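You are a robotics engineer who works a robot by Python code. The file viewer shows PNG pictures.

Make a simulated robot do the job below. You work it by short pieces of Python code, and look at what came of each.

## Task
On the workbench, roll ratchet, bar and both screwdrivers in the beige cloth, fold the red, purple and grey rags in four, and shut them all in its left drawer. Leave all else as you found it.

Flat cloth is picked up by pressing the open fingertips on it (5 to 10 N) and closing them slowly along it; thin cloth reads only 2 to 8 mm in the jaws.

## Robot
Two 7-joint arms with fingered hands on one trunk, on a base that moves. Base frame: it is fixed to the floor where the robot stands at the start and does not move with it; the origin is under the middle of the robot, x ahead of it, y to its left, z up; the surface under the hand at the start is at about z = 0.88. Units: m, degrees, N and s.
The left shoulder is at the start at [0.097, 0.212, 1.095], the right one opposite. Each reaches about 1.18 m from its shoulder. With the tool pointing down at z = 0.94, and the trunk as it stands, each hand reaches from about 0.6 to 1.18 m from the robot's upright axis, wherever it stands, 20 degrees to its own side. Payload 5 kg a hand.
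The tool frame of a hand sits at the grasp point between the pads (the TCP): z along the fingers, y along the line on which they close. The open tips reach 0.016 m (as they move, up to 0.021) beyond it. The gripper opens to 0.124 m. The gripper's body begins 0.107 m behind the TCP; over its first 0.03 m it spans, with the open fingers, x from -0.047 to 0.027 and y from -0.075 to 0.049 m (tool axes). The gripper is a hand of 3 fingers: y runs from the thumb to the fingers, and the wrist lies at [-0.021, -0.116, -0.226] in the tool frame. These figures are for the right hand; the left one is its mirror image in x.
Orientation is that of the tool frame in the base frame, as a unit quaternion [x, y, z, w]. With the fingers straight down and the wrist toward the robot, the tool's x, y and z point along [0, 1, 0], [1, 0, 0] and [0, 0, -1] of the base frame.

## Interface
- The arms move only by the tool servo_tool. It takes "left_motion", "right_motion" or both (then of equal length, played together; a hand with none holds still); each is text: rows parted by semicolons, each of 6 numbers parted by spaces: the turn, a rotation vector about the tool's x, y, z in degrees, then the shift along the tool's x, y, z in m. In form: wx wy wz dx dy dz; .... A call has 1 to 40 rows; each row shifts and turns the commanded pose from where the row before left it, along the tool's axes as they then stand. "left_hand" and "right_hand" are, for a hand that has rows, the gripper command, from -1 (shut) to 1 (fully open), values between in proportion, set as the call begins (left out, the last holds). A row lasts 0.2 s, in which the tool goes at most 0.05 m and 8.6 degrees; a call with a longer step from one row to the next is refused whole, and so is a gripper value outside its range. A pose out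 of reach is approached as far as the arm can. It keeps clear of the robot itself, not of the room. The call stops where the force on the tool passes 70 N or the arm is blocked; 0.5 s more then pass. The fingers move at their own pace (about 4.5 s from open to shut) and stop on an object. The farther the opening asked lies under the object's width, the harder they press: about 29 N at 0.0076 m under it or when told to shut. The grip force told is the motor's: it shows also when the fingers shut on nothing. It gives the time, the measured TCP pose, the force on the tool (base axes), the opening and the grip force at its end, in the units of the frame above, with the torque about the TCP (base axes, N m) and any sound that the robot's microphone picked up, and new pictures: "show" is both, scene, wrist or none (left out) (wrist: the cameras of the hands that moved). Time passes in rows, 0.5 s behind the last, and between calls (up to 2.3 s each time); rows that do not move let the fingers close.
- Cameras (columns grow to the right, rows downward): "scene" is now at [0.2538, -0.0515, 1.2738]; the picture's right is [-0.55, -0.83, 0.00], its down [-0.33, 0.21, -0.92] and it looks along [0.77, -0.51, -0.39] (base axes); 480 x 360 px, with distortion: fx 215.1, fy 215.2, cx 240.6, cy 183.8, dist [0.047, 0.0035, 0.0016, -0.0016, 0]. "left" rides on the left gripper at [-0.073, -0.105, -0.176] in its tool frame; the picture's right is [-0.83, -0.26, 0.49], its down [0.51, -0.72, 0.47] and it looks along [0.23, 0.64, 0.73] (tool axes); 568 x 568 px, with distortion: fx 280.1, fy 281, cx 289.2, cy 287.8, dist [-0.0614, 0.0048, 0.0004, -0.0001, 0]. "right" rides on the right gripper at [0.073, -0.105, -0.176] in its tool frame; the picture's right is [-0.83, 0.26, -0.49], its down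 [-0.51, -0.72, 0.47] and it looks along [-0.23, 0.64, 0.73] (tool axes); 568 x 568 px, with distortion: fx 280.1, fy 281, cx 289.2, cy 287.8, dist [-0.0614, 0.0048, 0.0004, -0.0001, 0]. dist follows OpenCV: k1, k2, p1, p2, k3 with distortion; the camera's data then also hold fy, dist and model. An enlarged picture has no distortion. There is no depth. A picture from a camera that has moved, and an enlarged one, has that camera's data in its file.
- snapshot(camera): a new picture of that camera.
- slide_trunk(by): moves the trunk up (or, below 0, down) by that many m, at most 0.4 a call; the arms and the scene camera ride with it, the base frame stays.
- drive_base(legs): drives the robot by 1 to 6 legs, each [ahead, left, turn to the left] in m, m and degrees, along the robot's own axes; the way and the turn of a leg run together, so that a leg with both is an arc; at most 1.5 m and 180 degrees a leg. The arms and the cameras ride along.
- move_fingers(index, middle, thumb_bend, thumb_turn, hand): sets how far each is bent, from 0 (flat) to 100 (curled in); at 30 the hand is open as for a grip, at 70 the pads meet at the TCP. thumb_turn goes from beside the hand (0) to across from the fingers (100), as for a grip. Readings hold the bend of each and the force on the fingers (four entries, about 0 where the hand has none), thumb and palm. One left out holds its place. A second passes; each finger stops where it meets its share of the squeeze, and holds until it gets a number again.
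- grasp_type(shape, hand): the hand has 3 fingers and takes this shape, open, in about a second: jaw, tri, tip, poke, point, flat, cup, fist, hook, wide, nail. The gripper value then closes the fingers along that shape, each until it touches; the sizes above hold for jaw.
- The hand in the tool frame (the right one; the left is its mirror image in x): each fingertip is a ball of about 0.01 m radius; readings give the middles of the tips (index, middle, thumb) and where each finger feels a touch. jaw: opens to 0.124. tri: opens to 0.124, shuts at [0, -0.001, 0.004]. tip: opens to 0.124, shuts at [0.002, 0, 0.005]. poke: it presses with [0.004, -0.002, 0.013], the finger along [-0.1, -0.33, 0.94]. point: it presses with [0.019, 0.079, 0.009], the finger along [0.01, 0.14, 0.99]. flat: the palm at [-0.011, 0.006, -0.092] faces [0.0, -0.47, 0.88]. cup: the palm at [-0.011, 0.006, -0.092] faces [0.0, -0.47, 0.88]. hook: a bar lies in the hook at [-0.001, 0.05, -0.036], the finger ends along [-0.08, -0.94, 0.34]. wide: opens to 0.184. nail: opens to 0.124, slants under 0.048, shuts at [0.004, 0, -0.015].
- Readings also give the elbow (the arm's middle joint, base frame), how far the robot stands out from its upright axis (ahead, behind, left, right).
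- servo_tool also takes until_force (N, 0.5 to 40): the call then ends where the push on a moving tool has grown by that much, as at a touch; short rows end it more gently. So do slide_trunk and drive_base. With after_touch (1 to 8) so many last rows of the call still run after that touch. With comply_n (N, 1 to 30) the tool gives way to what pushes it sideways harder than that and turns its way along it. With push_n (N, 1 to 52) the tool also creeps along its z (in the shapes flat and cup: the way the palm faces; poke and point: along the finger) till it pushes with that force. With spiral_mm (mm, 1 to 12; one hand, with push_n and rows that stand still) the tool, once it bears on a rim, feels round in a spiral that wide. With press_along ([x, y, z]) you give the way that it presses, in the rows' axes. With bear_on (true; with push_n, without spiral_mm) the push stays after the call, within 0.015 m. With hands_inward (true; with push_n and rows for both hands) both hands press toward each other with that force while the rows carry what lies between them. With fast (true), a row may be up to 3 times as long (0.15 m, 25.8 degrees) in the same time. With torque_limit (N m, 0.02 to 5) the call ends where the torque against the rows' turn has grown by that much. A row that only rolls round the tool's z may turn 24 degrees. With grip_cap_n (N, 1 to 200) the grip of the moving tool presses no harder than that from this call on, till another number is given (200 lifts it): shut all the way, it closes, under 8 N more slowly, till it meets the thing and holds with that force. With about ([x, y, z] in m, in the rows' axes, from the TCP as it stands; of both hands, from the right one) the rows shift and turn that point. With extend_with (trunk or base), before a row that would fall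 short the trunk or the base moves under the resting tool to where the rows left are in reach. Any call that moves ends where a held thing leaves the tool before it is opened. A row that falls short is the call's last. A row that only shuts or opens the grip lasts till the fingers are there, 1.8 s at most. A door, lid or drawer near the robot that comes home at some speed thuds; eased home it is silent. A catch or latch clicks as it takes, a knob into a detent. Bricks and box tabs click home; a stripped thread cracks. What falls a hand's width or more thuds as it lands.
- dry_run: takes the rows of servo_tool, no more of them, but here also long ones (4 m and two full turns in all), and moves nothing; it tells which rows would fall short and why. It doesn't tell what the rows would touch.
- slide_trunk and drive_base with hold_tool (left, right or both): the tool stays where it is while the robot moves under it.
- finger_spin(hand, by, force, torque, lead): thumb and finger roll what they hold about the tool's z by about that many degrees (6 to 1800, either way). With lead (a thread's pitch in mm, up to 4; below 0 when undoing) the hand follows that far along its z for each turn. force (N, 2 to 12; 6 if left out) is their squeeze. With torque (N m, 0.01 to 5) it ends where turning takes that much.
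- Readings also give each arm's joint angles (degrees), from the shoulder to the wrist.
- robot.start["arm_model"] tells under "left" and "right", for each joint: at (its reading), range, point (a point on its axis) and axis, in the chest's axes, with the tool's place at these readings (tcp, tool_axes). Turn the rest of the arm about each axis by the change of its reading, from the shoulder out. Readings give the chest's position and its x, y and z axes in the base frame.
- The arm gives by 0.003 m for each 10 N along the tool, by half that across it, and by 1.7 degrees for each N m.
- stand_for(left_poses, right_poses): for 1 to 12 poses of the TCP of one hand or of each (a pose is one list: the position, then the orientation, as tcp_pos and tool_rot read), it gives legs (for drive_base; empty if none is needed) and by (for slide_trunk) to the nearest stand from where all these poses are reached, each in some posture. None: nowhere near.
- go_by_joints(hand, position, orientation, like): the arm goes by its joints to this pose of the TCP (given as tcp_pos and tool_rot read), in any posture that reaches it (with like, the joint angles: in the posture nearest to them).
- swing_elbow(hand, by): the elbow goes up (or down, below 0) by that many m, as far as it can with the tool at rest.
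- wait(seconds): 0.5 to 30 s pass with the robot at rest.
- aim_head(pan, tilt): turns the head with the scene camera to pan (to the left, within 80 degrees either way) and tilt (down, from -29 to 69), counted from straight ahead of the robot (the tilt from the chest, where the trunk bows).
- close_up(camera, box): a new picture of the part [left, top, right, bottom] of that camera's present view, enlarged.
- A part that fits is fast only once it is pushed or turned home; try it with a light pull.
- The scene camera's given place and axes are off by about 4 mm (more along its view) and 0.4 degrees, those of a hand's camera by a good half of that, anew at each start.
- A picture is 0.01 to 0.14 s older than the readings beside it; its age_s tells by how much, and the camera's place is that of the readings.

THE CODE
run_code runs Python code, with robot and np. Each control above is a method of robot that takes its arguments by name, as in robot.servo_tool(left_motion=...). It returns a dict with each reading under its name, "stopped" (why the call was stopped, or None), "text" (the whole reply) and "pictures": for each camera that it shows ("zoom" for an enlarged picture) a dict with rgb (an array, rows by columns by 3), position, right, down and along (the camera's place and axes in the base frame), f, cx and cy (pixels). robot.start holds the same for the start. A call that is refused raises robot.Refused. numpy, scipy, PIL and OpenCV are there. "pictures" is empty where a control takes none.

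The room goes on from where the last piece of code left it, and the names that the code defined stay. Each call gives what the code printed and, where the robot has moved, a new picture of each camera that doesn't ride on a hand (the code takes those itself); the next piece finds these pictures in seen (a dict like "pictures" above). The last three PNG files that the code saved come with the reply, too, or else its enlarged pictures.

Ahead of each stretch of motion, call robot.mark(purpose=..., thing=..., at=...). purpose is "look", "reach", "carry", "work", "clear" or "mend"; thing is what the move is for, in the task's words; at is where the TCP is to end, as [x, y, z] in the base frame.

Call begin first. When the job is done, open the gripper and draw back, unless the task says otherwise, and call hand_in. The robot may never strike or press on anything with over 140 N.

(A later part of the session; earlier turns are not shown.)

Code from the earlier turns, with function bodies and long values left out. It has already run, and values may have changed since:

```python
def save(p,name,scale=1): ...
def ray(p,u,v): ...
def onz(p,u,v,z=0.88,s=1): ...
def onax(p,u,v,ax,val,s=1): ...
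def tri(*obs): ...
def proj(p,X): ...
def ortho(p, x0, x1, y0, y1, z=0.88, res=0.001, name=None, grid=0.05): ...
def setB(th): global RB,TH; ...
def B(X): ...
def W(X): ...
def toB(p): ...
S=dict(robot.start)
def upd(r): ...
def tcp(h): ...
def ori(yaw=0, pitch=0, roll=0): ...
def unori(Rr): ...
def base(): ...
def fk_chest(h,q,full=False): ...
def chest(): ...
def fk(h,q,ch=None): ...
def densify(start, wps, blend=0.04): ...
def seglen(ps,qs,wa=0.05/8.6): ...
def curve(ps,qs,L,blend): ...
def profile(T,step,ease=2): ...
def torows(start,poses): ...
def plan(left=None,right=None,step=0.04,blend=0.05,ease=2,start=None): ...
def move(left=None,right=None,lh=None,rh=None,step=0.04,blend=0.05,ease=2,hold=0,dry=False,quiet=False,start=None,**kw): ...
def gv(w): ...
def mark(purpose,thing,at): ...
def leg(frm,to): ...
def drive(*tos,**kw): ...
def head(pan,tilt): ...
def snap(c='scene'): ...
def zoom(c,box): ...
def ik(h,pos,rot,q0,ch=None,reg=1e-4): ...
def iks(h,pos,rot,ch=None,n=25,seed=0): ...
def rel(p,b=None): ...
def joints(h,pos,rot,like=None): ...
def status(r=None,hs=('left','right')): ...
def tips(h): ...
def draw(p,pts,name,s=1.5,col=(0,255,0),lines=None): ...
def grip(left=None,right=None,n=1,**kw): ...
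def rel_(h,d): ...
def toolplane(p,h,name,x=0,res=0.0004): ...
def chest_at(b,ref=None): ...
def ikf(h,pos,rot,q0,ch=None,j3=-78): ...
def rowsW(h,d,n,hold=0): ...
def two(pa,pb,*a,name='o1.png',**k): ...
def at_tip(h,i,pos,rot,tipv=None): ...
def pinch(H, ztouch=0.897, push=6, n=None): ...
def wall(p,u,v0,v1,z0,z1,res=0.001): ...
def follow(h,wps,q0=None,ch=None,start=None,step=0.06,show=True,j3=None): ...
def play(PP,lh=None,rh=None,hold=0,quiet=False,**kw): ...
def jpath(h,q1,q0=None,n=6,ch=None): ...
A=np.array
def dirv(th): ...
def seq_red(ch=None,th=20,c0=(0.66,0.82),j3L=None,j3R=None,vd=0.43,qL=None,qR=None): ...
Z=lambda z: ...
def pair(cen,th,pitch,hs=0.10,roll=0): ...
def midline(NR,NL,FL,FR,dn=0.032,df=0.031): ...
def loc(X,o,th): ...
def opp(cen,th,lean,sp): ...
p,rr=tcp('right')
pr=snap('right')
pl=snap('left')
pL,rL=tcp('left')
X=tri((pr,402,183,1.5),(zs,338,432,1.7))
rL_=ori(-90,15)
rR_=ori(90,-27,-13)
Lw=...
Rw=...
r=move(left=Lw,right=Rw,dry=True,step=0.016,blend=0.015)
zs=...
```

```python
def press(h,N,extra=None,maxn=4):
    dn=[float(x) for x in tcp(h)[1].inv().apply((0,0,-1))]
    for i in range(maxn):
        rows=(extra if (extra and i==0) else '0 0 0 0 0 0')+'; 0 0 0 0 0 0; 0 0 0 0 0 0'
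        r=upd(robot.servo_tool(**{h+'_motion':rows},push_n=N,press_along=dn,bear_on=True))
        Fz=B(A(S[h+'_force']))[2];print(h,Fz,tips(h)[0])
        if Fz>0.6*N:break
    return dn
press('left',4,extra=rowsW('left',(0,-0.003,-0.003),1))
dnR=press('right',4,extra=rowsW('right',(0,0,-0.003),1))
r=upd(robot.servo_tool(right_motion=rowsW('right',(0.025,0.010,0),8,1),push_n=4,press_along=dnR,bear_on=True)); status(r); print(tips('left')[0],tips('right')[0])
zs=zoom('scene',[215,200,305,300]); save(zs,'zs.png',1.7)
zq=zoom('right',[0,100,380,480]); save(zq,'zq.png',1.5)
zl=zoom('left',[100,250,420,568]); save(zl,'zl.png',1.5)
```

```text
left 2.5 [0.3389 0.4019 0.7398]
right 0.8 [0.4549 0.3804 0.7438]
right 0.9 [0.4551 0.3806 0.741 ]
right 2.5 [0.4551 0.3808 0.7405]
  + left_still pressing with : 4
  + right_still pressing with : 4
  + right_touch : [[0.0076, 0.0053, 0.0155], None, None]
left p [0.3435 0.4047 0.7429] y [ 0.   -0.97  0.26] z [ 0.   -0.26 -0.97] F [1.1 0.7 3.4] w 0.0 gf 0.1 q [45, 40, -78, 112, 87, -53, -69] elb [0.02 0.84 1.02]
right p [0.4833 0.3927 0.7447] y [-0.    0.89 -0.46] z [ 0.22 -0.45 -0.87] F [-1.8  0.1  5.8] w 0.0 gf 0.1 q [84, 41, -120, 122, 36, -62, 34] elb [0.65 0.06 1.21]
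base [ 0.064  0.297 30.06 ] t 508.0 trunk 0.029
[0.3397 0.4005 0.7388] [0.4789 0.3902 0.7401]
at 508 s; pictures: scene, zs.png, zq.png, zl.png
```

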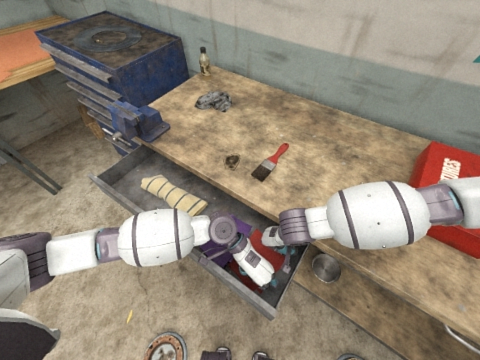

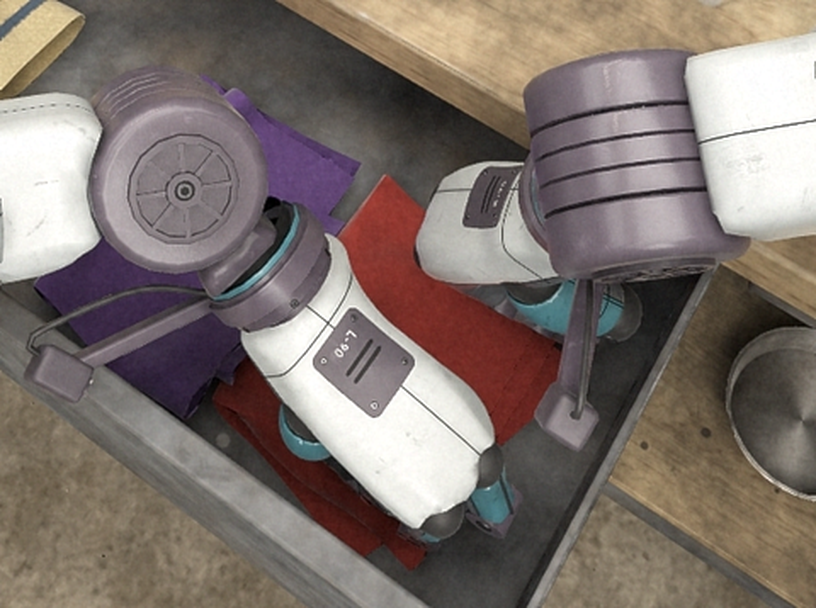

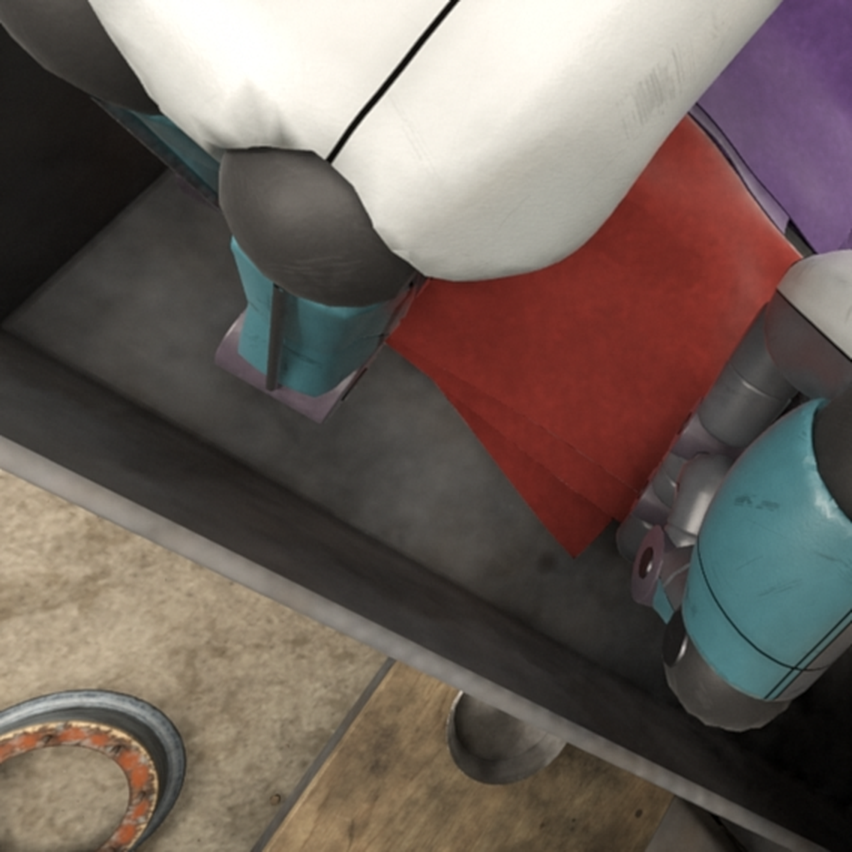

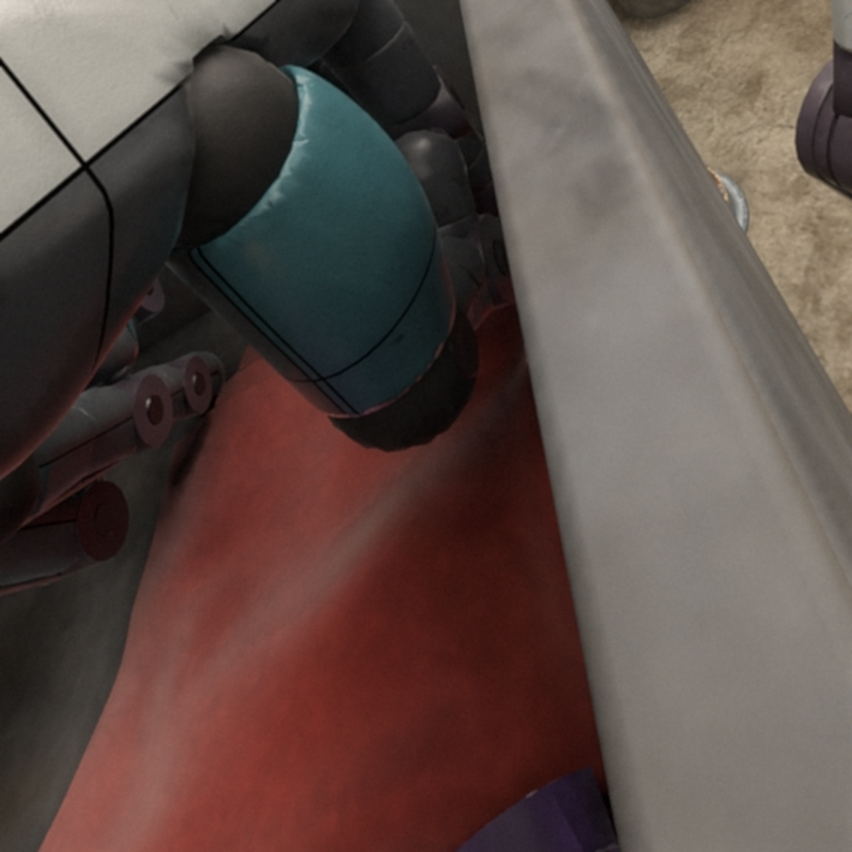

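```python
print('B far',onz(zq,574,557,0.731,1.5),'B/T2 edge',onz(zq,612,519,0.732,1.5),'crossing',onz(zq,432,377,0.733,1.5),'T1 edge',onz(zq,640,497,0.733,1.5))
print('B near',onz(zs,369,557,0.733,1.7),'top near',onz(zs,412,571,0.733,1.7),'spine near',onz(zs,214,396,0.735,1.7),'spine far',onz(zs,385,175,0.738,1.7))
for h in ('left','right'): print(B(A(S[h+'_force'])))
zs2=zoom('scene',[240,260,280,300]); save(zs2,'zs.png',1.7)
```

```text
B far [0.4645 0.3706 0.731 ] B/T2 edge [0.4685 0.3901 0.732 ] crossing [0.3856 0.3927 0.733 ] T1 edge [0.4728 0.4032 0.733 ]
B near [0.3167 0.4147 0.733 ] top near [0.3241 0.3925 0.733 ] spine near [0.3353 0.5311 0.735 ] spine far [0.5023 0.5242 0.738 ]
[1.0609 0.6888 3.4   ]
[-1.7711  0.0566  5.8   ]
at 508 s; pictures: zs.png
```

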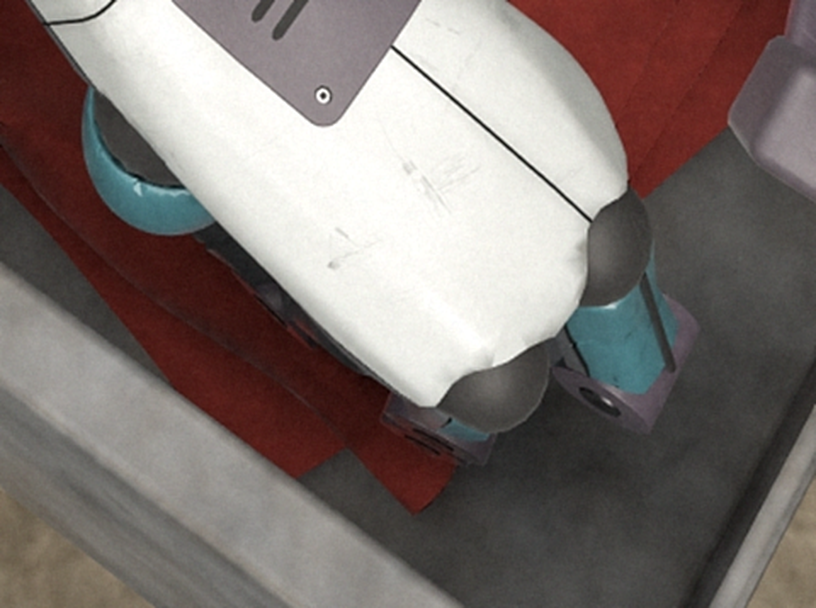

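```python
rL_=ori(-90,15,-4)
Lw=[at_tip('left',0,(0.339,0.4005,0.749),tcp('left')[1]),at_tip('left',0,(0.3315,0.3965,0.749),rL_),at_tip('left',0,(0.3315,0.3965,0.742),rL_)]
Rw=[at_tip('right',0,(0.479,0.389,0.751),rR_),at_tip('right',0,(0.454,0.3815,0.751),rR_),at_tip('right',0,(0.454,0.3815,0.743),rR_)]
move(left=Lw,right=Rw,step=0.008,blend=0.005,quiet=True)
press('left',4);dnR=press('right',4)
r=upd(robot.servo_tool(right_motion=rowsW('right',(0.011,0.004,0),4,1),push_n=4,press_along=dnR,bear_on=True)); status(r); print(tips('left')[0],tips('right')[0])
zq=zoom('right',[0,100,380,480]); save(zq,'zq.png',1.5)
zs2=zoom('scene',[240,260,280,300]); save(zs2,'zs.png',1.7)
```

```text
left 3.5 [0.33   0.3971 0.7387]
right 1.1 [0.4546 0.3809 0.7401]
right 3.7 [0.4544 0.3813 0.7409]
  + left_still pressing with : 4
  + right_still pressing with : 4
  + right_touch : [[0.0084, 0.0055, 0.0149], None, None]
left p [0.3356 0.3997 0.742 ] y [-0.01 -0.96  0.26] z [-0.07 -0.26 -0.96] F [1.  0.9 4.1] w 0.0 gf 0.0 q [45, 39, -78, 111, 89, -56, -68] elb [0.03 0.84 1.02]
right p [0.4687 0.3875 0.745 ] y [-0.    0.89 -0.45] z [ 0.22 -0.44 -0.87] F [-2.2 -0.   5.5] w 0.0 gf 0.0 q [83, 41, -120, 123, 34, -64, 35] elb [0.64 0.05 1.2 ]
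base [ 0.064  0.297 30.06 ] t 514.3 trunk 0.029
[0.3302 0.3979 0.7389] [0.4646 0.3859 0.7407]
at 514 s; pictures: scene, zq.png, zs.png
```

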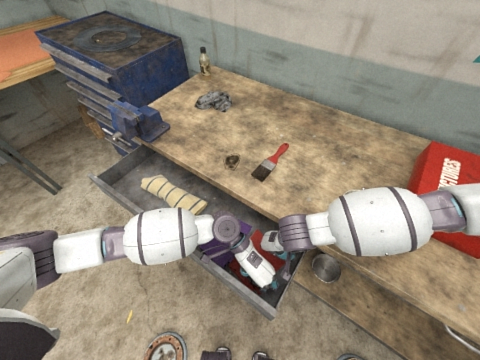

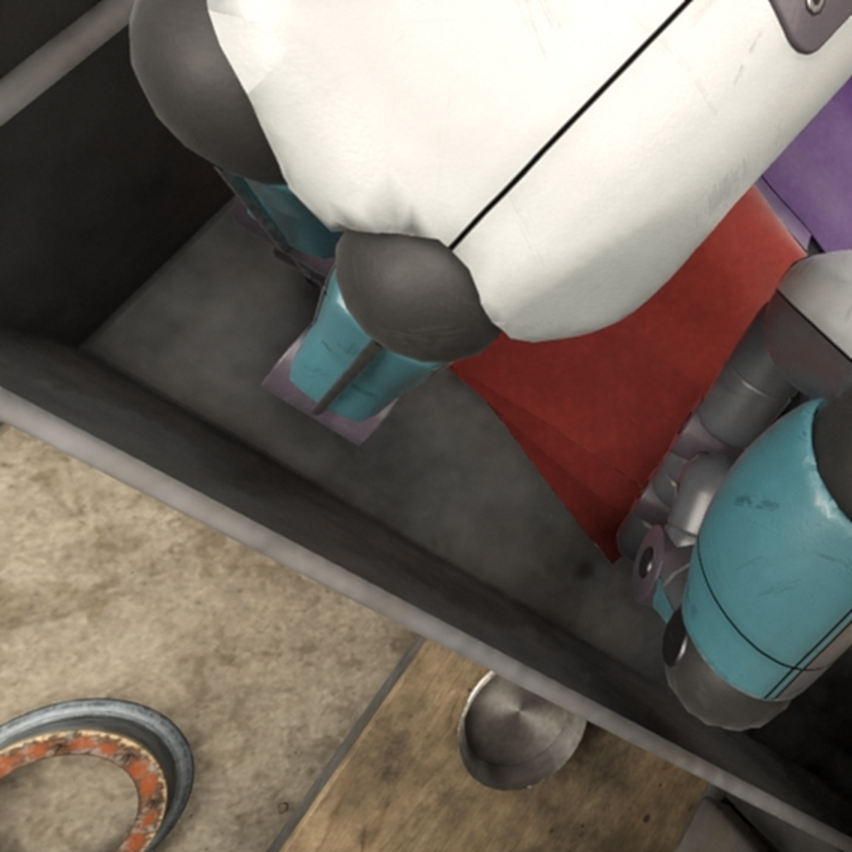

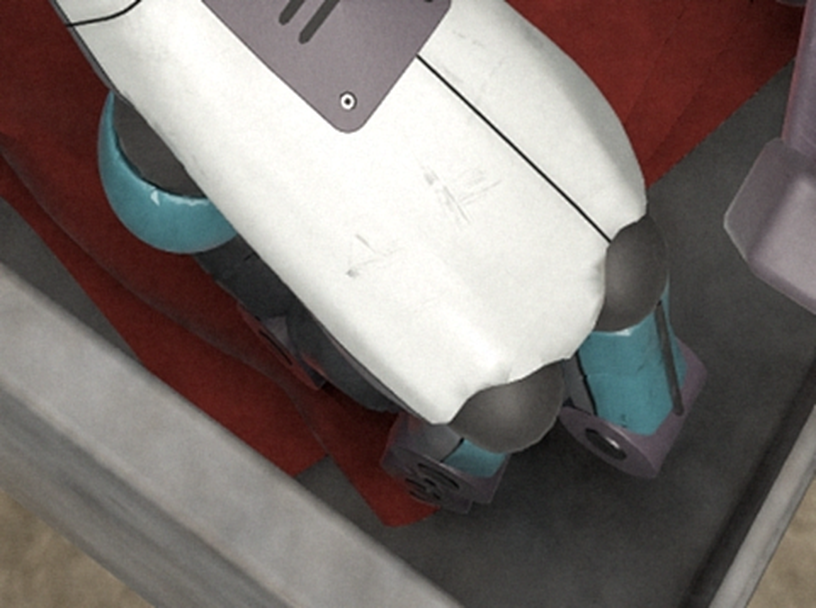

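```python
print('B far',onz(zq,614,563,0.731,1.5),'crossing',onz(zq,485,400,0.733,1.5))
p,rr=tcp('right');print('contact',p+rr.apply(S['right_touch'][0]))
zq2=zoom('right',[230,300,330,400]); 
draw(zq2,[p+rr.apply(S['right_touch'][0]),tips('right')[0]],'zq.png',s=1.5)
zs3=zoom('scene',[265,235,300,275]); save(zs3,'zs.png',1.5)
```

```text
B far [0.4655 0.3719 0.731 ] crossing [0.3889 0.3919 0.733 ]
contact [0.4639 0.385  0.7279]
at 514 s; pictures: zq.png, zs.png
```

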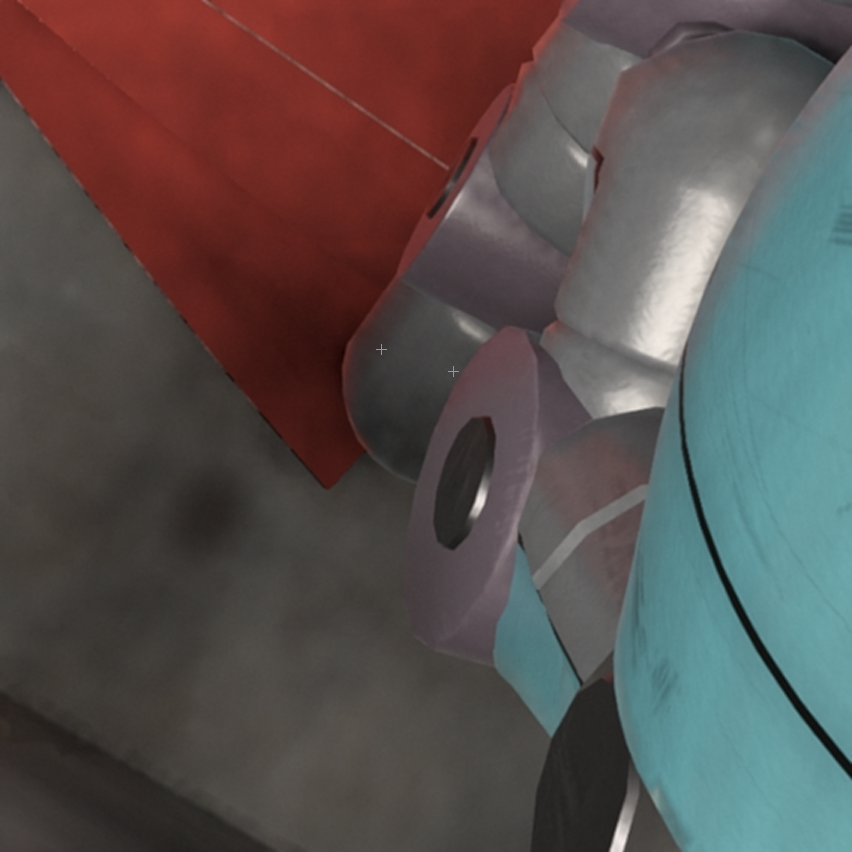

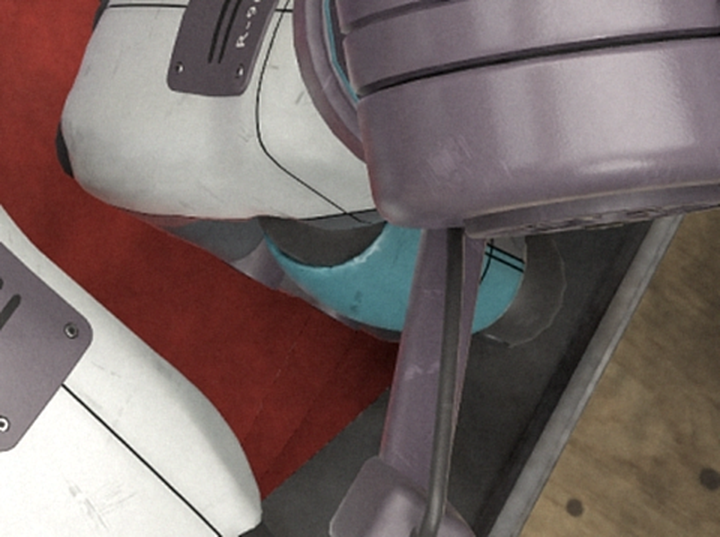

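```python
p,rr=tcp('right')
move(right=[(p+Z(0.012),None),(A((0.462,0.425,0.782)),ori(90,-15,-13))],step=0.015,blend=0.008,quiet=True)
r=upd(robot.move_fingers(index=92,middle=92,thumb_bend=50,thumb_turn=97,hand='right'))
r=upd(robot.wait(seconds=0.5))
print(S['right_fingertips'],S['right_bend'],tips('right'));status(r)
zq=zoom('right',[0,100,420,520]); save(zq,'zq.png',1.5)
zs=zoom('scene',[215,200,305,300]); save(zs,'zs.png',1.7)
```

```text
[[0.0089, 0.007, 0.0055], [-0.013, -0.0155, -0.0522], [0.0049, -0.0404, 0.0028]] [70.0, 92.0, 52.0, 98.0] [[0.4553 0.4299 0.7715]
 [0.4635 0.4242 0.8365]
 [0.4584 0.3851 0.7874]]
  + left_mean force : [0.6, 0.34, 3.56]
  + left_still pressing with : 4
  + right_mean force : [-0.26, 0.18, 0.77]
left p [0.3358 0.4    0.7422] y [-0.01 -0.96  0.26] z [-0.07 -0.26 -0.96] F [0.2 0.4 3.3] w 0.0 gf 0.0 q [45, 39, -78, 111, 89, -56, -68] elb [0.03 0.84 1.02]
right p [0.4627 0.4251 0.7805] y [ 0.    0.96 -0.26] z [ 0.23 -0.26 -0.94] F [-0.3  0.1  0.7] w 0.032 gf 0.0 q [81, 45, -116, 128, 25, -60, 39] elb [0.64 0.02 1.2 ]
base [ 0.064  0.297 30.06 ] t 518.3 trunk 0.029
at 518 s; pictures: scene, zq.png, zs.png
```

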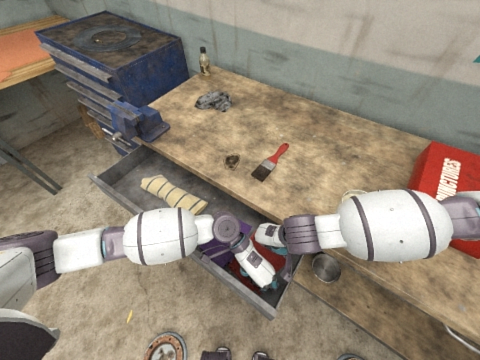

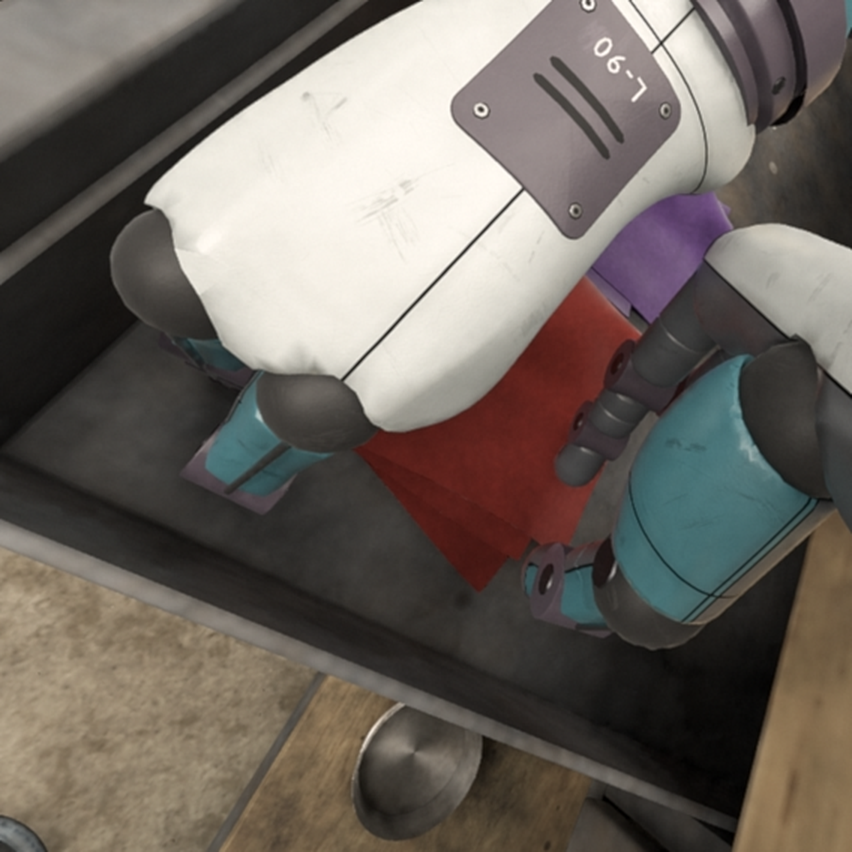

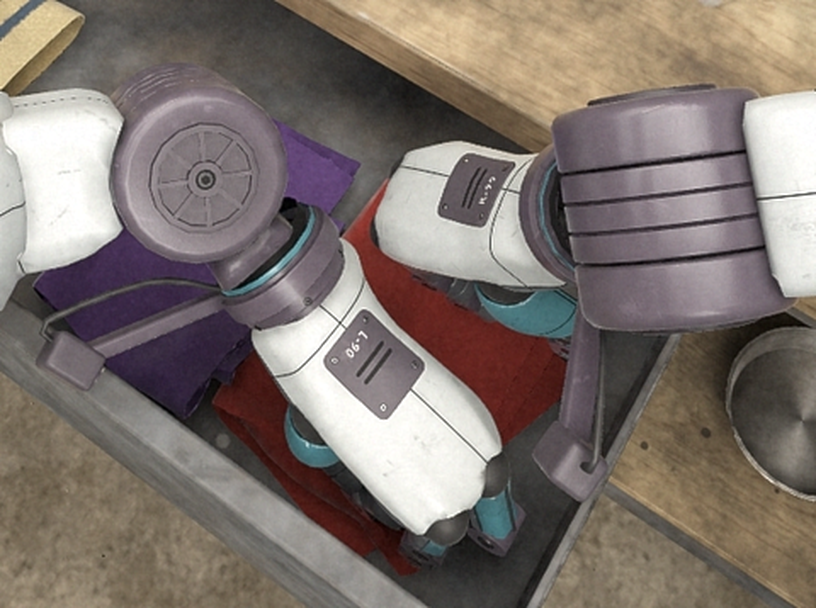

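```python
r=upd(robot.move_fingers(index=92,hand='right'))
r=upd(robot.wait(seconds=0.5))
print(S['right_fingertips'],S['right_bend'])
if S['right_bend'][0]>85:
    rR_=ori(90,-13,-13)
    move(right=[at_tip('right',2,(0.4545,0.383,0.76),rR_),at_tip('right',2,(0.4545,0.383,0.7445),rR_)],step=0.012,blend=0.01,quiet=True)
    dnR=[float(x) for x in rR_.inv().apply((0,0,-1))]
    for i in range(4):
        r=upd(robot.servo_tool(right_motion='0 0 0 0 0 0; 0 0 0 0 0 0; 0 0 0 0 0 0',push_n=3.5,press_along=dnR,bear_on=True))
        Fz=B(A(S['right_force']))[2];print(Fz,tips('right')[2],r.get('right_touch'))
        if Fz>2.4:break
    zq=zoom('right',[0,150,420,568]); save(zq,'zq.png',1.5)
    zs=zoom('scene',[215,200,305,300]); save(zs,'zs.png',1.7)
```

```text
[[0.0084, -0.0157, -0.0177], [-0.013, -0.0155, -0.0522], [0.0044, -0.0432, 0.0041]] [81.0, 92.0, 51.0, 99.0]
at 520 s; pictures: scene
```

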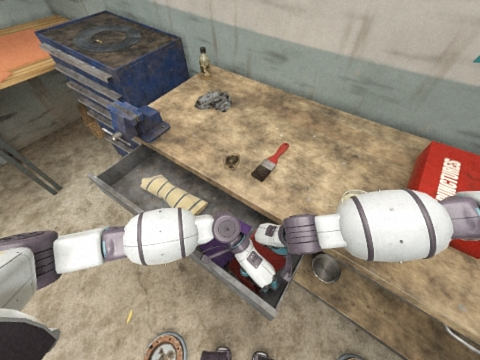

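```python
r=upd(robot.move_fingers(thumb_bend=38,hand='right'))
r=upd(robot.move_fingers(index=92,hand='right'))
print(S['right_fingertips'],S['right_bend'],tips('right'))
if S['right_bend'][0]>86:
    rR_=ori(90,-5,-13)
    move(right=[at_tip('right',2,(0.4545,0.383,0.765),rR_),at_tip('right',2,(0.4545,0.383,0.7445),rR_)],step=0.012,blend=0.01,quiet=True)
    dnR=[float(x) for x in rR_.inv().apply((0,0,-1))]
    for i in range(4):
        r=upd(robot.servo_tool(right_motion='0 0 0 0 0 0; 0 0 0 0 0 0; 0 0 0 0 0 0',push_n=3.5,press_along=dnR,bear_on=True))
        Fz=B(A(S['right_force']))[2];print(Fz,tips('right')[2],r.get('right_touch'))
        if Fz>2.4:break
zq=zoom('right',[0,150,420,568]); save(zq,'zq.png',1.5)
zs=zoom('scene',[215,200,305,300]); save(zs,'zs.png',1.7)
```

```text
[[0.0084, -0.0179, -0.0518], [-0.013, -0.0155, -0.0522], [0.0062, -0.0618, 0.0043]] [92.0, 92.0, 35.0, 100.0] [[0.4428 0.4206 0.8319]
 [0.4635 0.4242 0.8364]
 [0.4574 0.364  0.7912]]
0.7 [0.4553 0.3836 0.7415] None
2.3 [0.4558 0.3829 0.7394] None
2.1 [0.4549 0.3827 0.7401] None
2.6 [0.4547 0.3826 0.7399] None
at 530 s; pictures: scene, zq.png, zs.png
```

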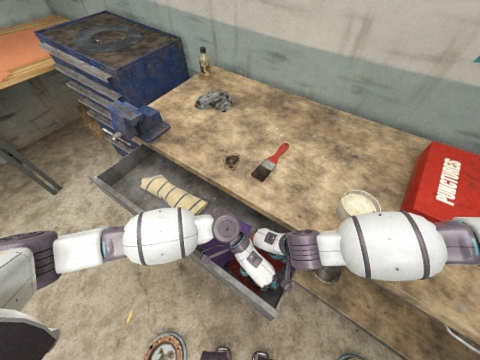

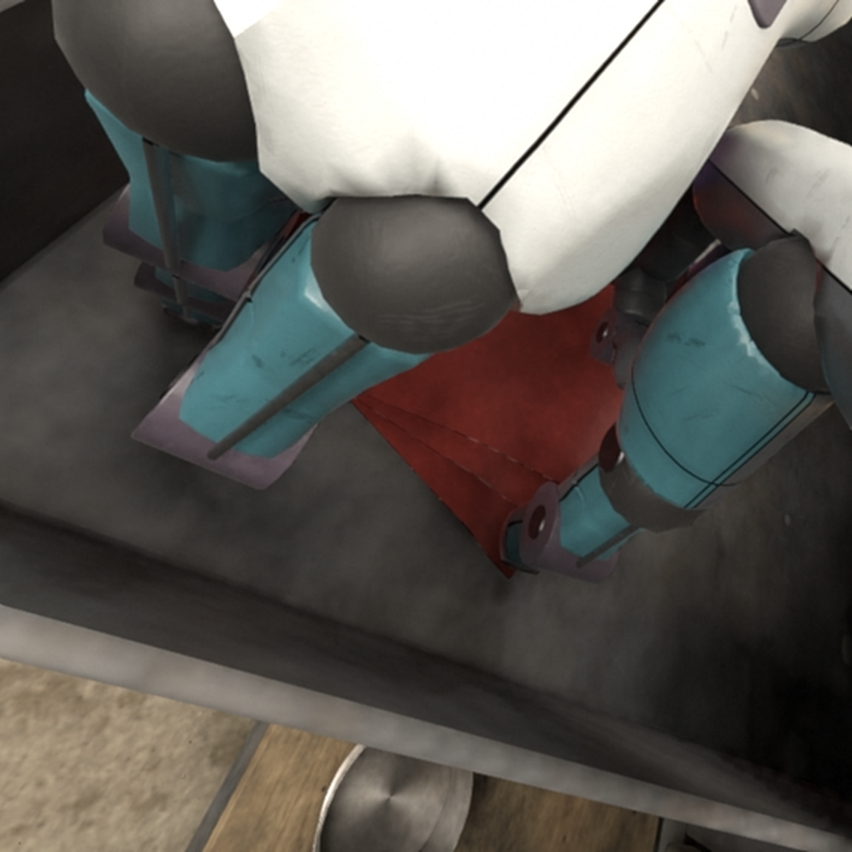

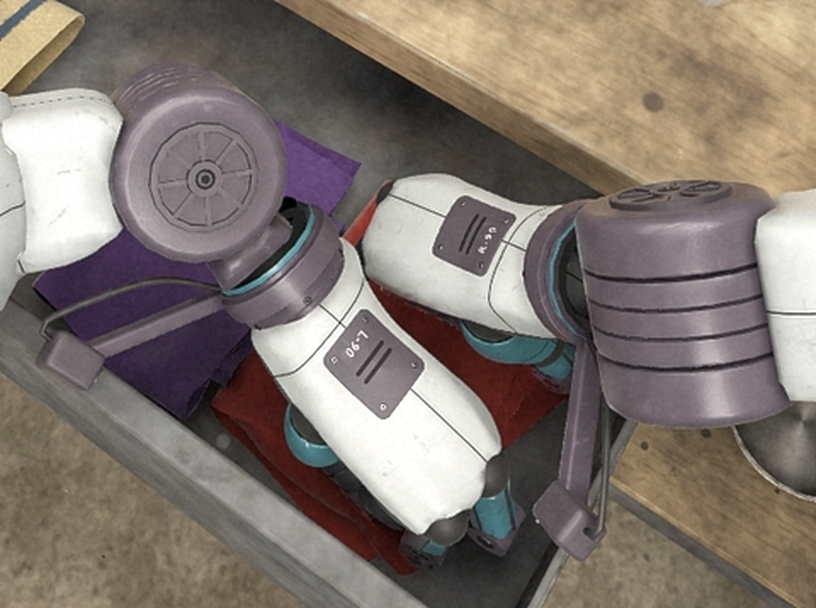

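```python
r=upd(robot.servo_tool(right_motion=rowsW('right',(0.025,0.008,0),8,1),push_n=4.5,press_along=dnR,bear_on=True)); status(r); print(tips('left')[0],tips('right')[2])
zq=zoom('right',[0,150,420,568]); save(zq,'zq.png',1.5)
zs=zoom('scene',[215,200,305,300]); save(zs,'zs.png',1.7)
```

```text
+ left_still pressing with : 4
  + right_still pressing with : 4.5
left p [0.3355 0.4002 0.7413] y [-0.01 -0.96  0.26] z [-0.07 -0.26 -0.96] F [ 1.  -0.5  2.8] w 0.0 gf 0.1 q [45, 39, -78, 111, 89, -56, -68] elb [0.03 0.84 1.02]
right p [0.4848 0.4531 0.7375] y [ 0.01  1.   -0.09] z [ 0.23 -0.09 -0.97] F [-1.2  0.6  4.2] w 0.0572 gf 0.1 q [75, 46, -113, 121, 13, -48, 43] elb [ 0.62 -0.    1.17]
base [ 0.064  0.297 30.06 ] t 532.0 trunk 0.029
[0.3294 0.4045 0.7383] [0.4792 0.3877 0.7392]
at 532 s; pictures: scene, zq.png, zs.png
```

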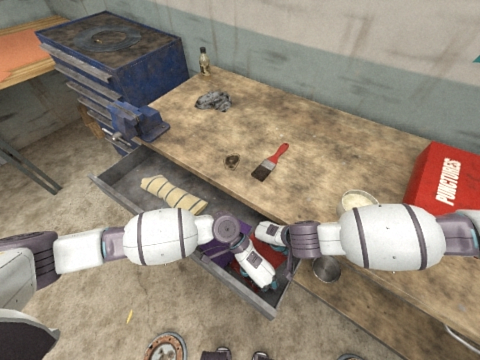

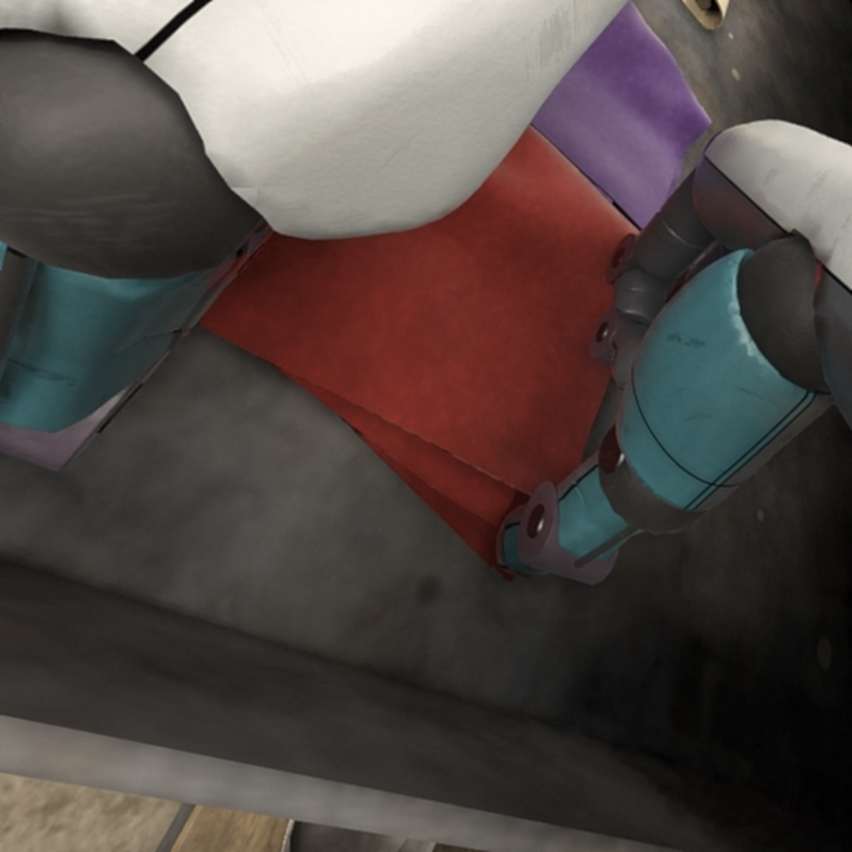

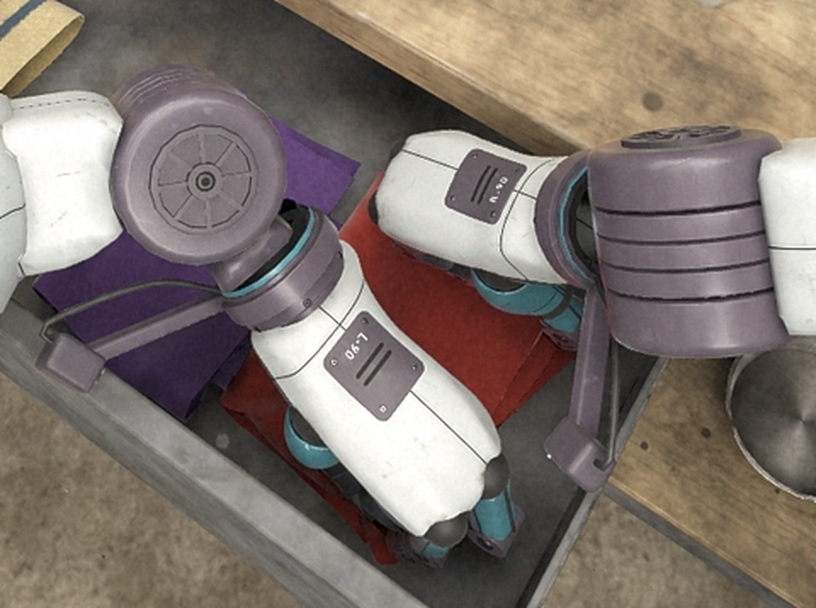

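```python
mark('clear','red rag',(0.41,0.52,0.84))
pL,rL=tcp('left');pR,rR=tcp('right')
move(left=[(pL+A((0.002,0,0.025)),None),(A((0.37,0.52,0.83)),ori(-90,12)),(A((0.385,0.63,0.86)),ori(-90,8))],right=[(pR+A((-0.003,0,0.025)),None),(A((0.455,0.455,0.82)),ori(90,-5,-8)),(A((0.44,0.44,0.86)),ori(90,0,-2))],step=0.022,blend=0.02)
for h in ('right','left'): upd(robot.grasp_type(shape='jaw',hand=h))
pr=snap('right'); pl=snap('left'); ps=snap('scene')
save(pr,'r.png',1.5); zs=zoom('scene',[195,190,305,300]); save(zs,'zs.png',1.7)
ortho(pr,0.29,0.55,0.33,0.70,z=0.734,res=0.0004,name='o2.png',grid=0.02)
print(S['left_gripper_width'],S['right_gripper_width'])
```

```text
left p [0.3845 0.6293 0.8595] y [ 0.01 -0.99  0.14] z [-0.   -0.14 -0.99] F [0.9 0.2 0. ] w 0.0 gf 0.1 q [56, 54, -67, 111, 103, -69, -77] elb [-0.01  0.92  1.13]
right p [0.4411 0.4395 0.8588] y [-0.01  1.    0.  ] z [ 0.04  0.   -1.  ] F [-0.1  0.2  0.3] w 0.0554 gf 0.0 q [83, 55, -112, 135, 27, -42, 41] elb [ 0.62 -0.06  1.23]
base [ 0.064  0.297 30.06 ] t 536.0 trunk 0.029
0.112 0.1224
at 538 s; pictures: scene, r.png, zs.png, o2.png
```

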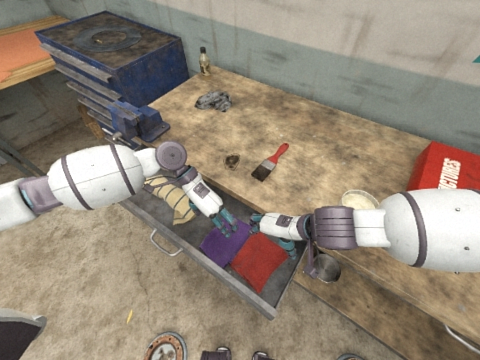

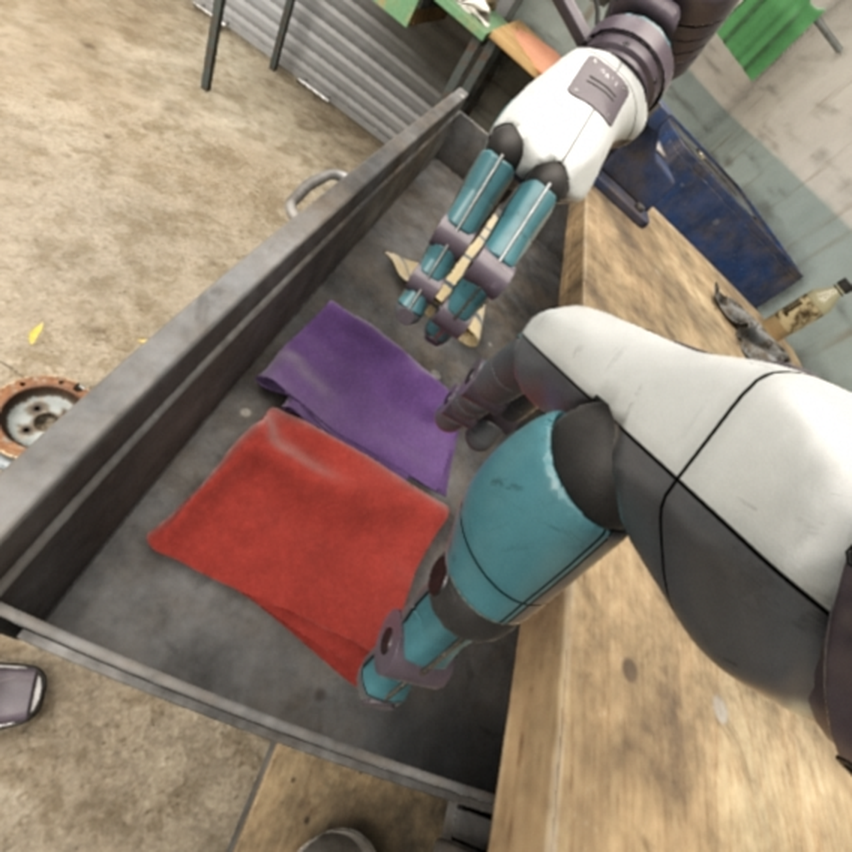

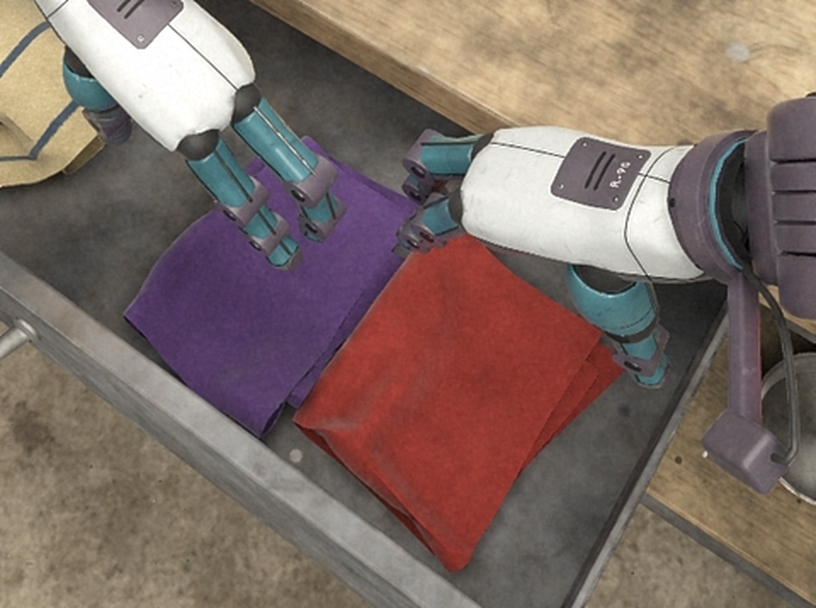

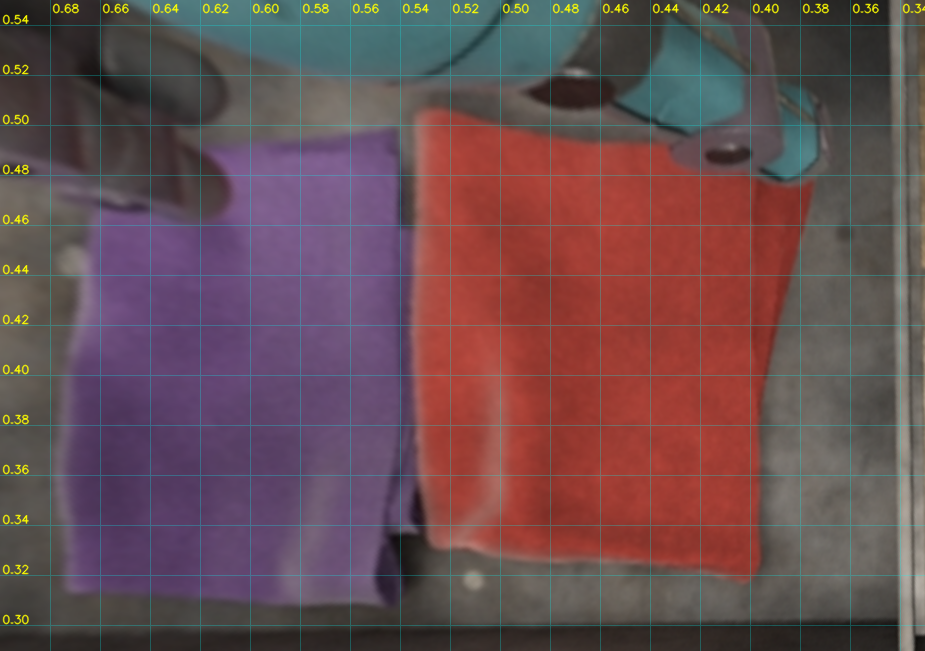

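```python
for nm,x,y in [('T1',604,333),('T2',599,368),('B',622,368)]: print(nm,onz(zs,x,y,0.733,1.7))
mark('carry','red and purple rags',(0.41,0.50,0.746))
Lw=[(A((0.405,0.612,0.835)),ori(-90,1)),(A((0.405,0.607,0.7545)),ori(-90,1))]
Rw=[(A((0.412,0.455,0.84)),ori(90,0.6)),(A((0.412,0.458,0.7545)),ori(90,0.6))]
r=move(left=Lw,right=Rw,dry=True,step=0.009)
if 'every row is in reach' in r['text']:
    move(left=Lw,right=Rw,step=0.009,blend=0.02,lh=gv(0.042),rh=gv(0.042),hold=1)
    for i in range(3):
        r=upd(robot.servo_tool(left_motion='0 0 0 0 0 0; 0 0 0 0 0 0',right_motion='0 0 0 0 0 0; 0 0 0 0 0 0',push_n=5,bear_on=True))
        F=[B(A(S[h+'_force']))[2] for h in('left','right')];print(F,tcp('left')[0],tcp('right')[0])
        if min(F)>3:break
    for h in ('left','right'): print(tips(h),B(A(S[h+'_wrist_torque'])))
    zs=zoom('scene',[195,190,305,300]); save(zs,'zs.png',1.7)
```

```text
T1 [0.4953 0.3952 0.733 ]
T2 [0.4734 0.3871 0.733 ]
B [0.4818 0.3751 0.733 ]
17 rows: every row is in reach
left fingertips at the last pose, as now bent (base frame): [[0.52, 0.426, 0.751], [0.542, 0.415, 0.751], [0.564, 0.558, 0.752]]
right fingertips at the last pose, as now bent (base frame): [[0.525, 0.411, 0.752], [0.548, 0.406, 0.751], [0.496, 0.269, 0.752]]
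left p [0.4057 0.6081 0.7546] y [-0.   -1.    0.01] z [ 0.01 -0.01 -1.  ] F [0.7 0.4 0.1] w 0.0407 gf 0.1 q [54, 46, -73, 104, 90, -65, -76] elb [0.03 0.89 1.09]
right p [0.4122 0.4583 0.7543] y [0.   1.   0.01] z [ 0.    0.01 -1.  ] F [-0.  -0.2  0.5] w 0.0418 gf 0.0 q [71, 49, -111, 125, 15, -39, 47] elb [ 0.61 -0.03  1.16]
base [ 0.064  0.297 30.06 ] t 542.3 trunk 0.029
[np.float64(0.0), np.float64(0.5)] [0.4055 0.6079 0.7508] [0.4123 0.4582 0.7518]
[np.float64(2.7), np.float64(0.7)] [0.4056 0.6079 0.7481] [0.412  0.4581 0.7485]
[np.float64(4.7), np.float64(2.7)] [0.4055 0.608  0.7478] [0.4119 0.4581 0.7474]
[[0.3974 0.5773 0.7433]
 [0.4206 0.5777 0.7433]
 [0.4056 0.6397 0.7437]] [ 0.1129  0.1223 -0.06  ]
[[0.403  0.4894 0.7439]
 [0.4269 0.4884 0.7428]
 [0.4126 0.4261 0.7445]] [-0.1616 -0.0936 -0.04  ]
at 544 s; pictures: scene, zs.png
```

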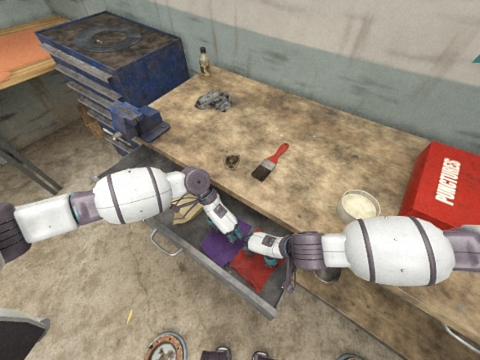

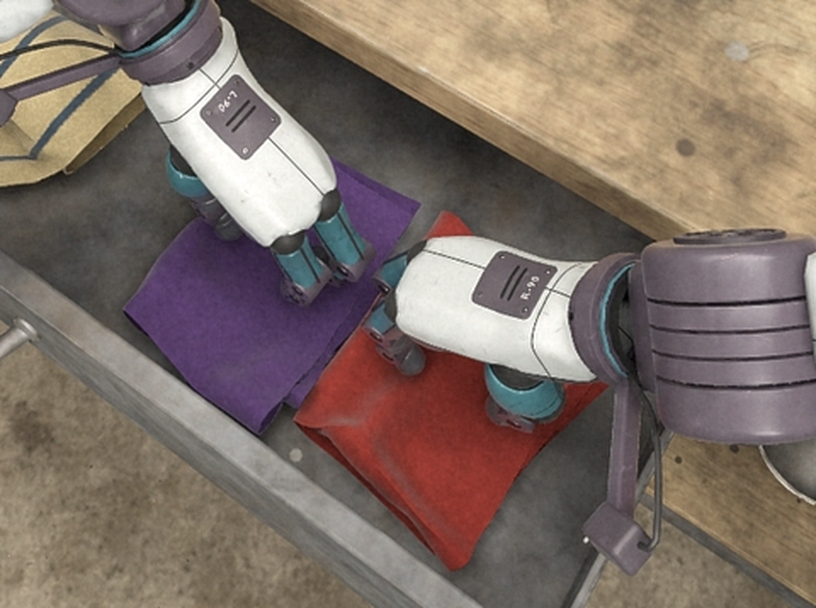

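```python
d=(0.005,-0.028,0)
r=upd(robot.servo_tool(left_motion='0 0 0 0 0 0; '+rowsW('left',d,7),right_motion='0 0 0 0 0 0; '+rowsW('right',d,7),push_n=5)); status(r)
mark('clear','red and purple rags',(0.43,0.60,0.97))
pL,rL=tcp('left');pR,rR=tcp('right')
move(left=[(pL+Z(0.05),None),(A((0.41,0.72,0.97)),ori(-70,3))],right=[(pR+Z(0.05),None),(A((0.45,0.55,0.97)),ori(80,0))],step=0.03,blend=0.03)
pr=snap('right'); pl=snap('left'); ps=snap('scene')
zs=zoom('scene',[195,190,305,300]); save(zs,'zs.png',1.7)
ortho(zs,0.29,0.55,0.33,0.80,z=0.734,res=0.0005,name='o2.png',grid=0.02)
zg=zoom('scene',[188,82,238,120]); save(zg,'zg.png',1.7)
```

```text
left p [0.4101 0.5804 0.7476] y [-0.   -1.    0.01] z [ 0.01 -0.01 -1.  ] F [0.7 1.4 5.4] w 0.04 gf 0.2 q [53, 44, -74, 104, 87, -64, -73] elb [0.04 0.88 1.08]
right p [0.4162 0.4312 0.747 ] y [0.   1.   0.01] z [-0.    0.01 -1.  ] F [-0.2  1.3  4.8] w 0.0421 gf 0.1 q [69, 52, -111, 125, 14, -36, 46] elb [ 0.6  -0.05  1.16]
base [ 0.064  0.297 30.06 ] t 546.6 trunk 0.029
left p [0.4121 0.7206 0.968 ] y [ 0.34 -0.94  0.06] z [ 0.01 -0.05 -1.  ] F [ 0.6 -0.   0. ] w 0.0414 gf 0.0 q [62, 61, -60, 114, 104, -68, -60] elb [-0.04  0.95  1.19]
right p [0.4509 0.5491 0.9692] y [0.17 0.98 0.  ] z [-0.  0. -1.] F [-0.  -0.2  0.2] w 0.0414 gf 0.0 q [90, 43, -100, 134, 40, -58, 53] elb [0.66 0.05 1.26]
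base [ 0.064  0.297 30.06 ] t 549.5 trunk 0.029
at 550 s; pictures: scene, zs.png, o2.png, zg.png
```

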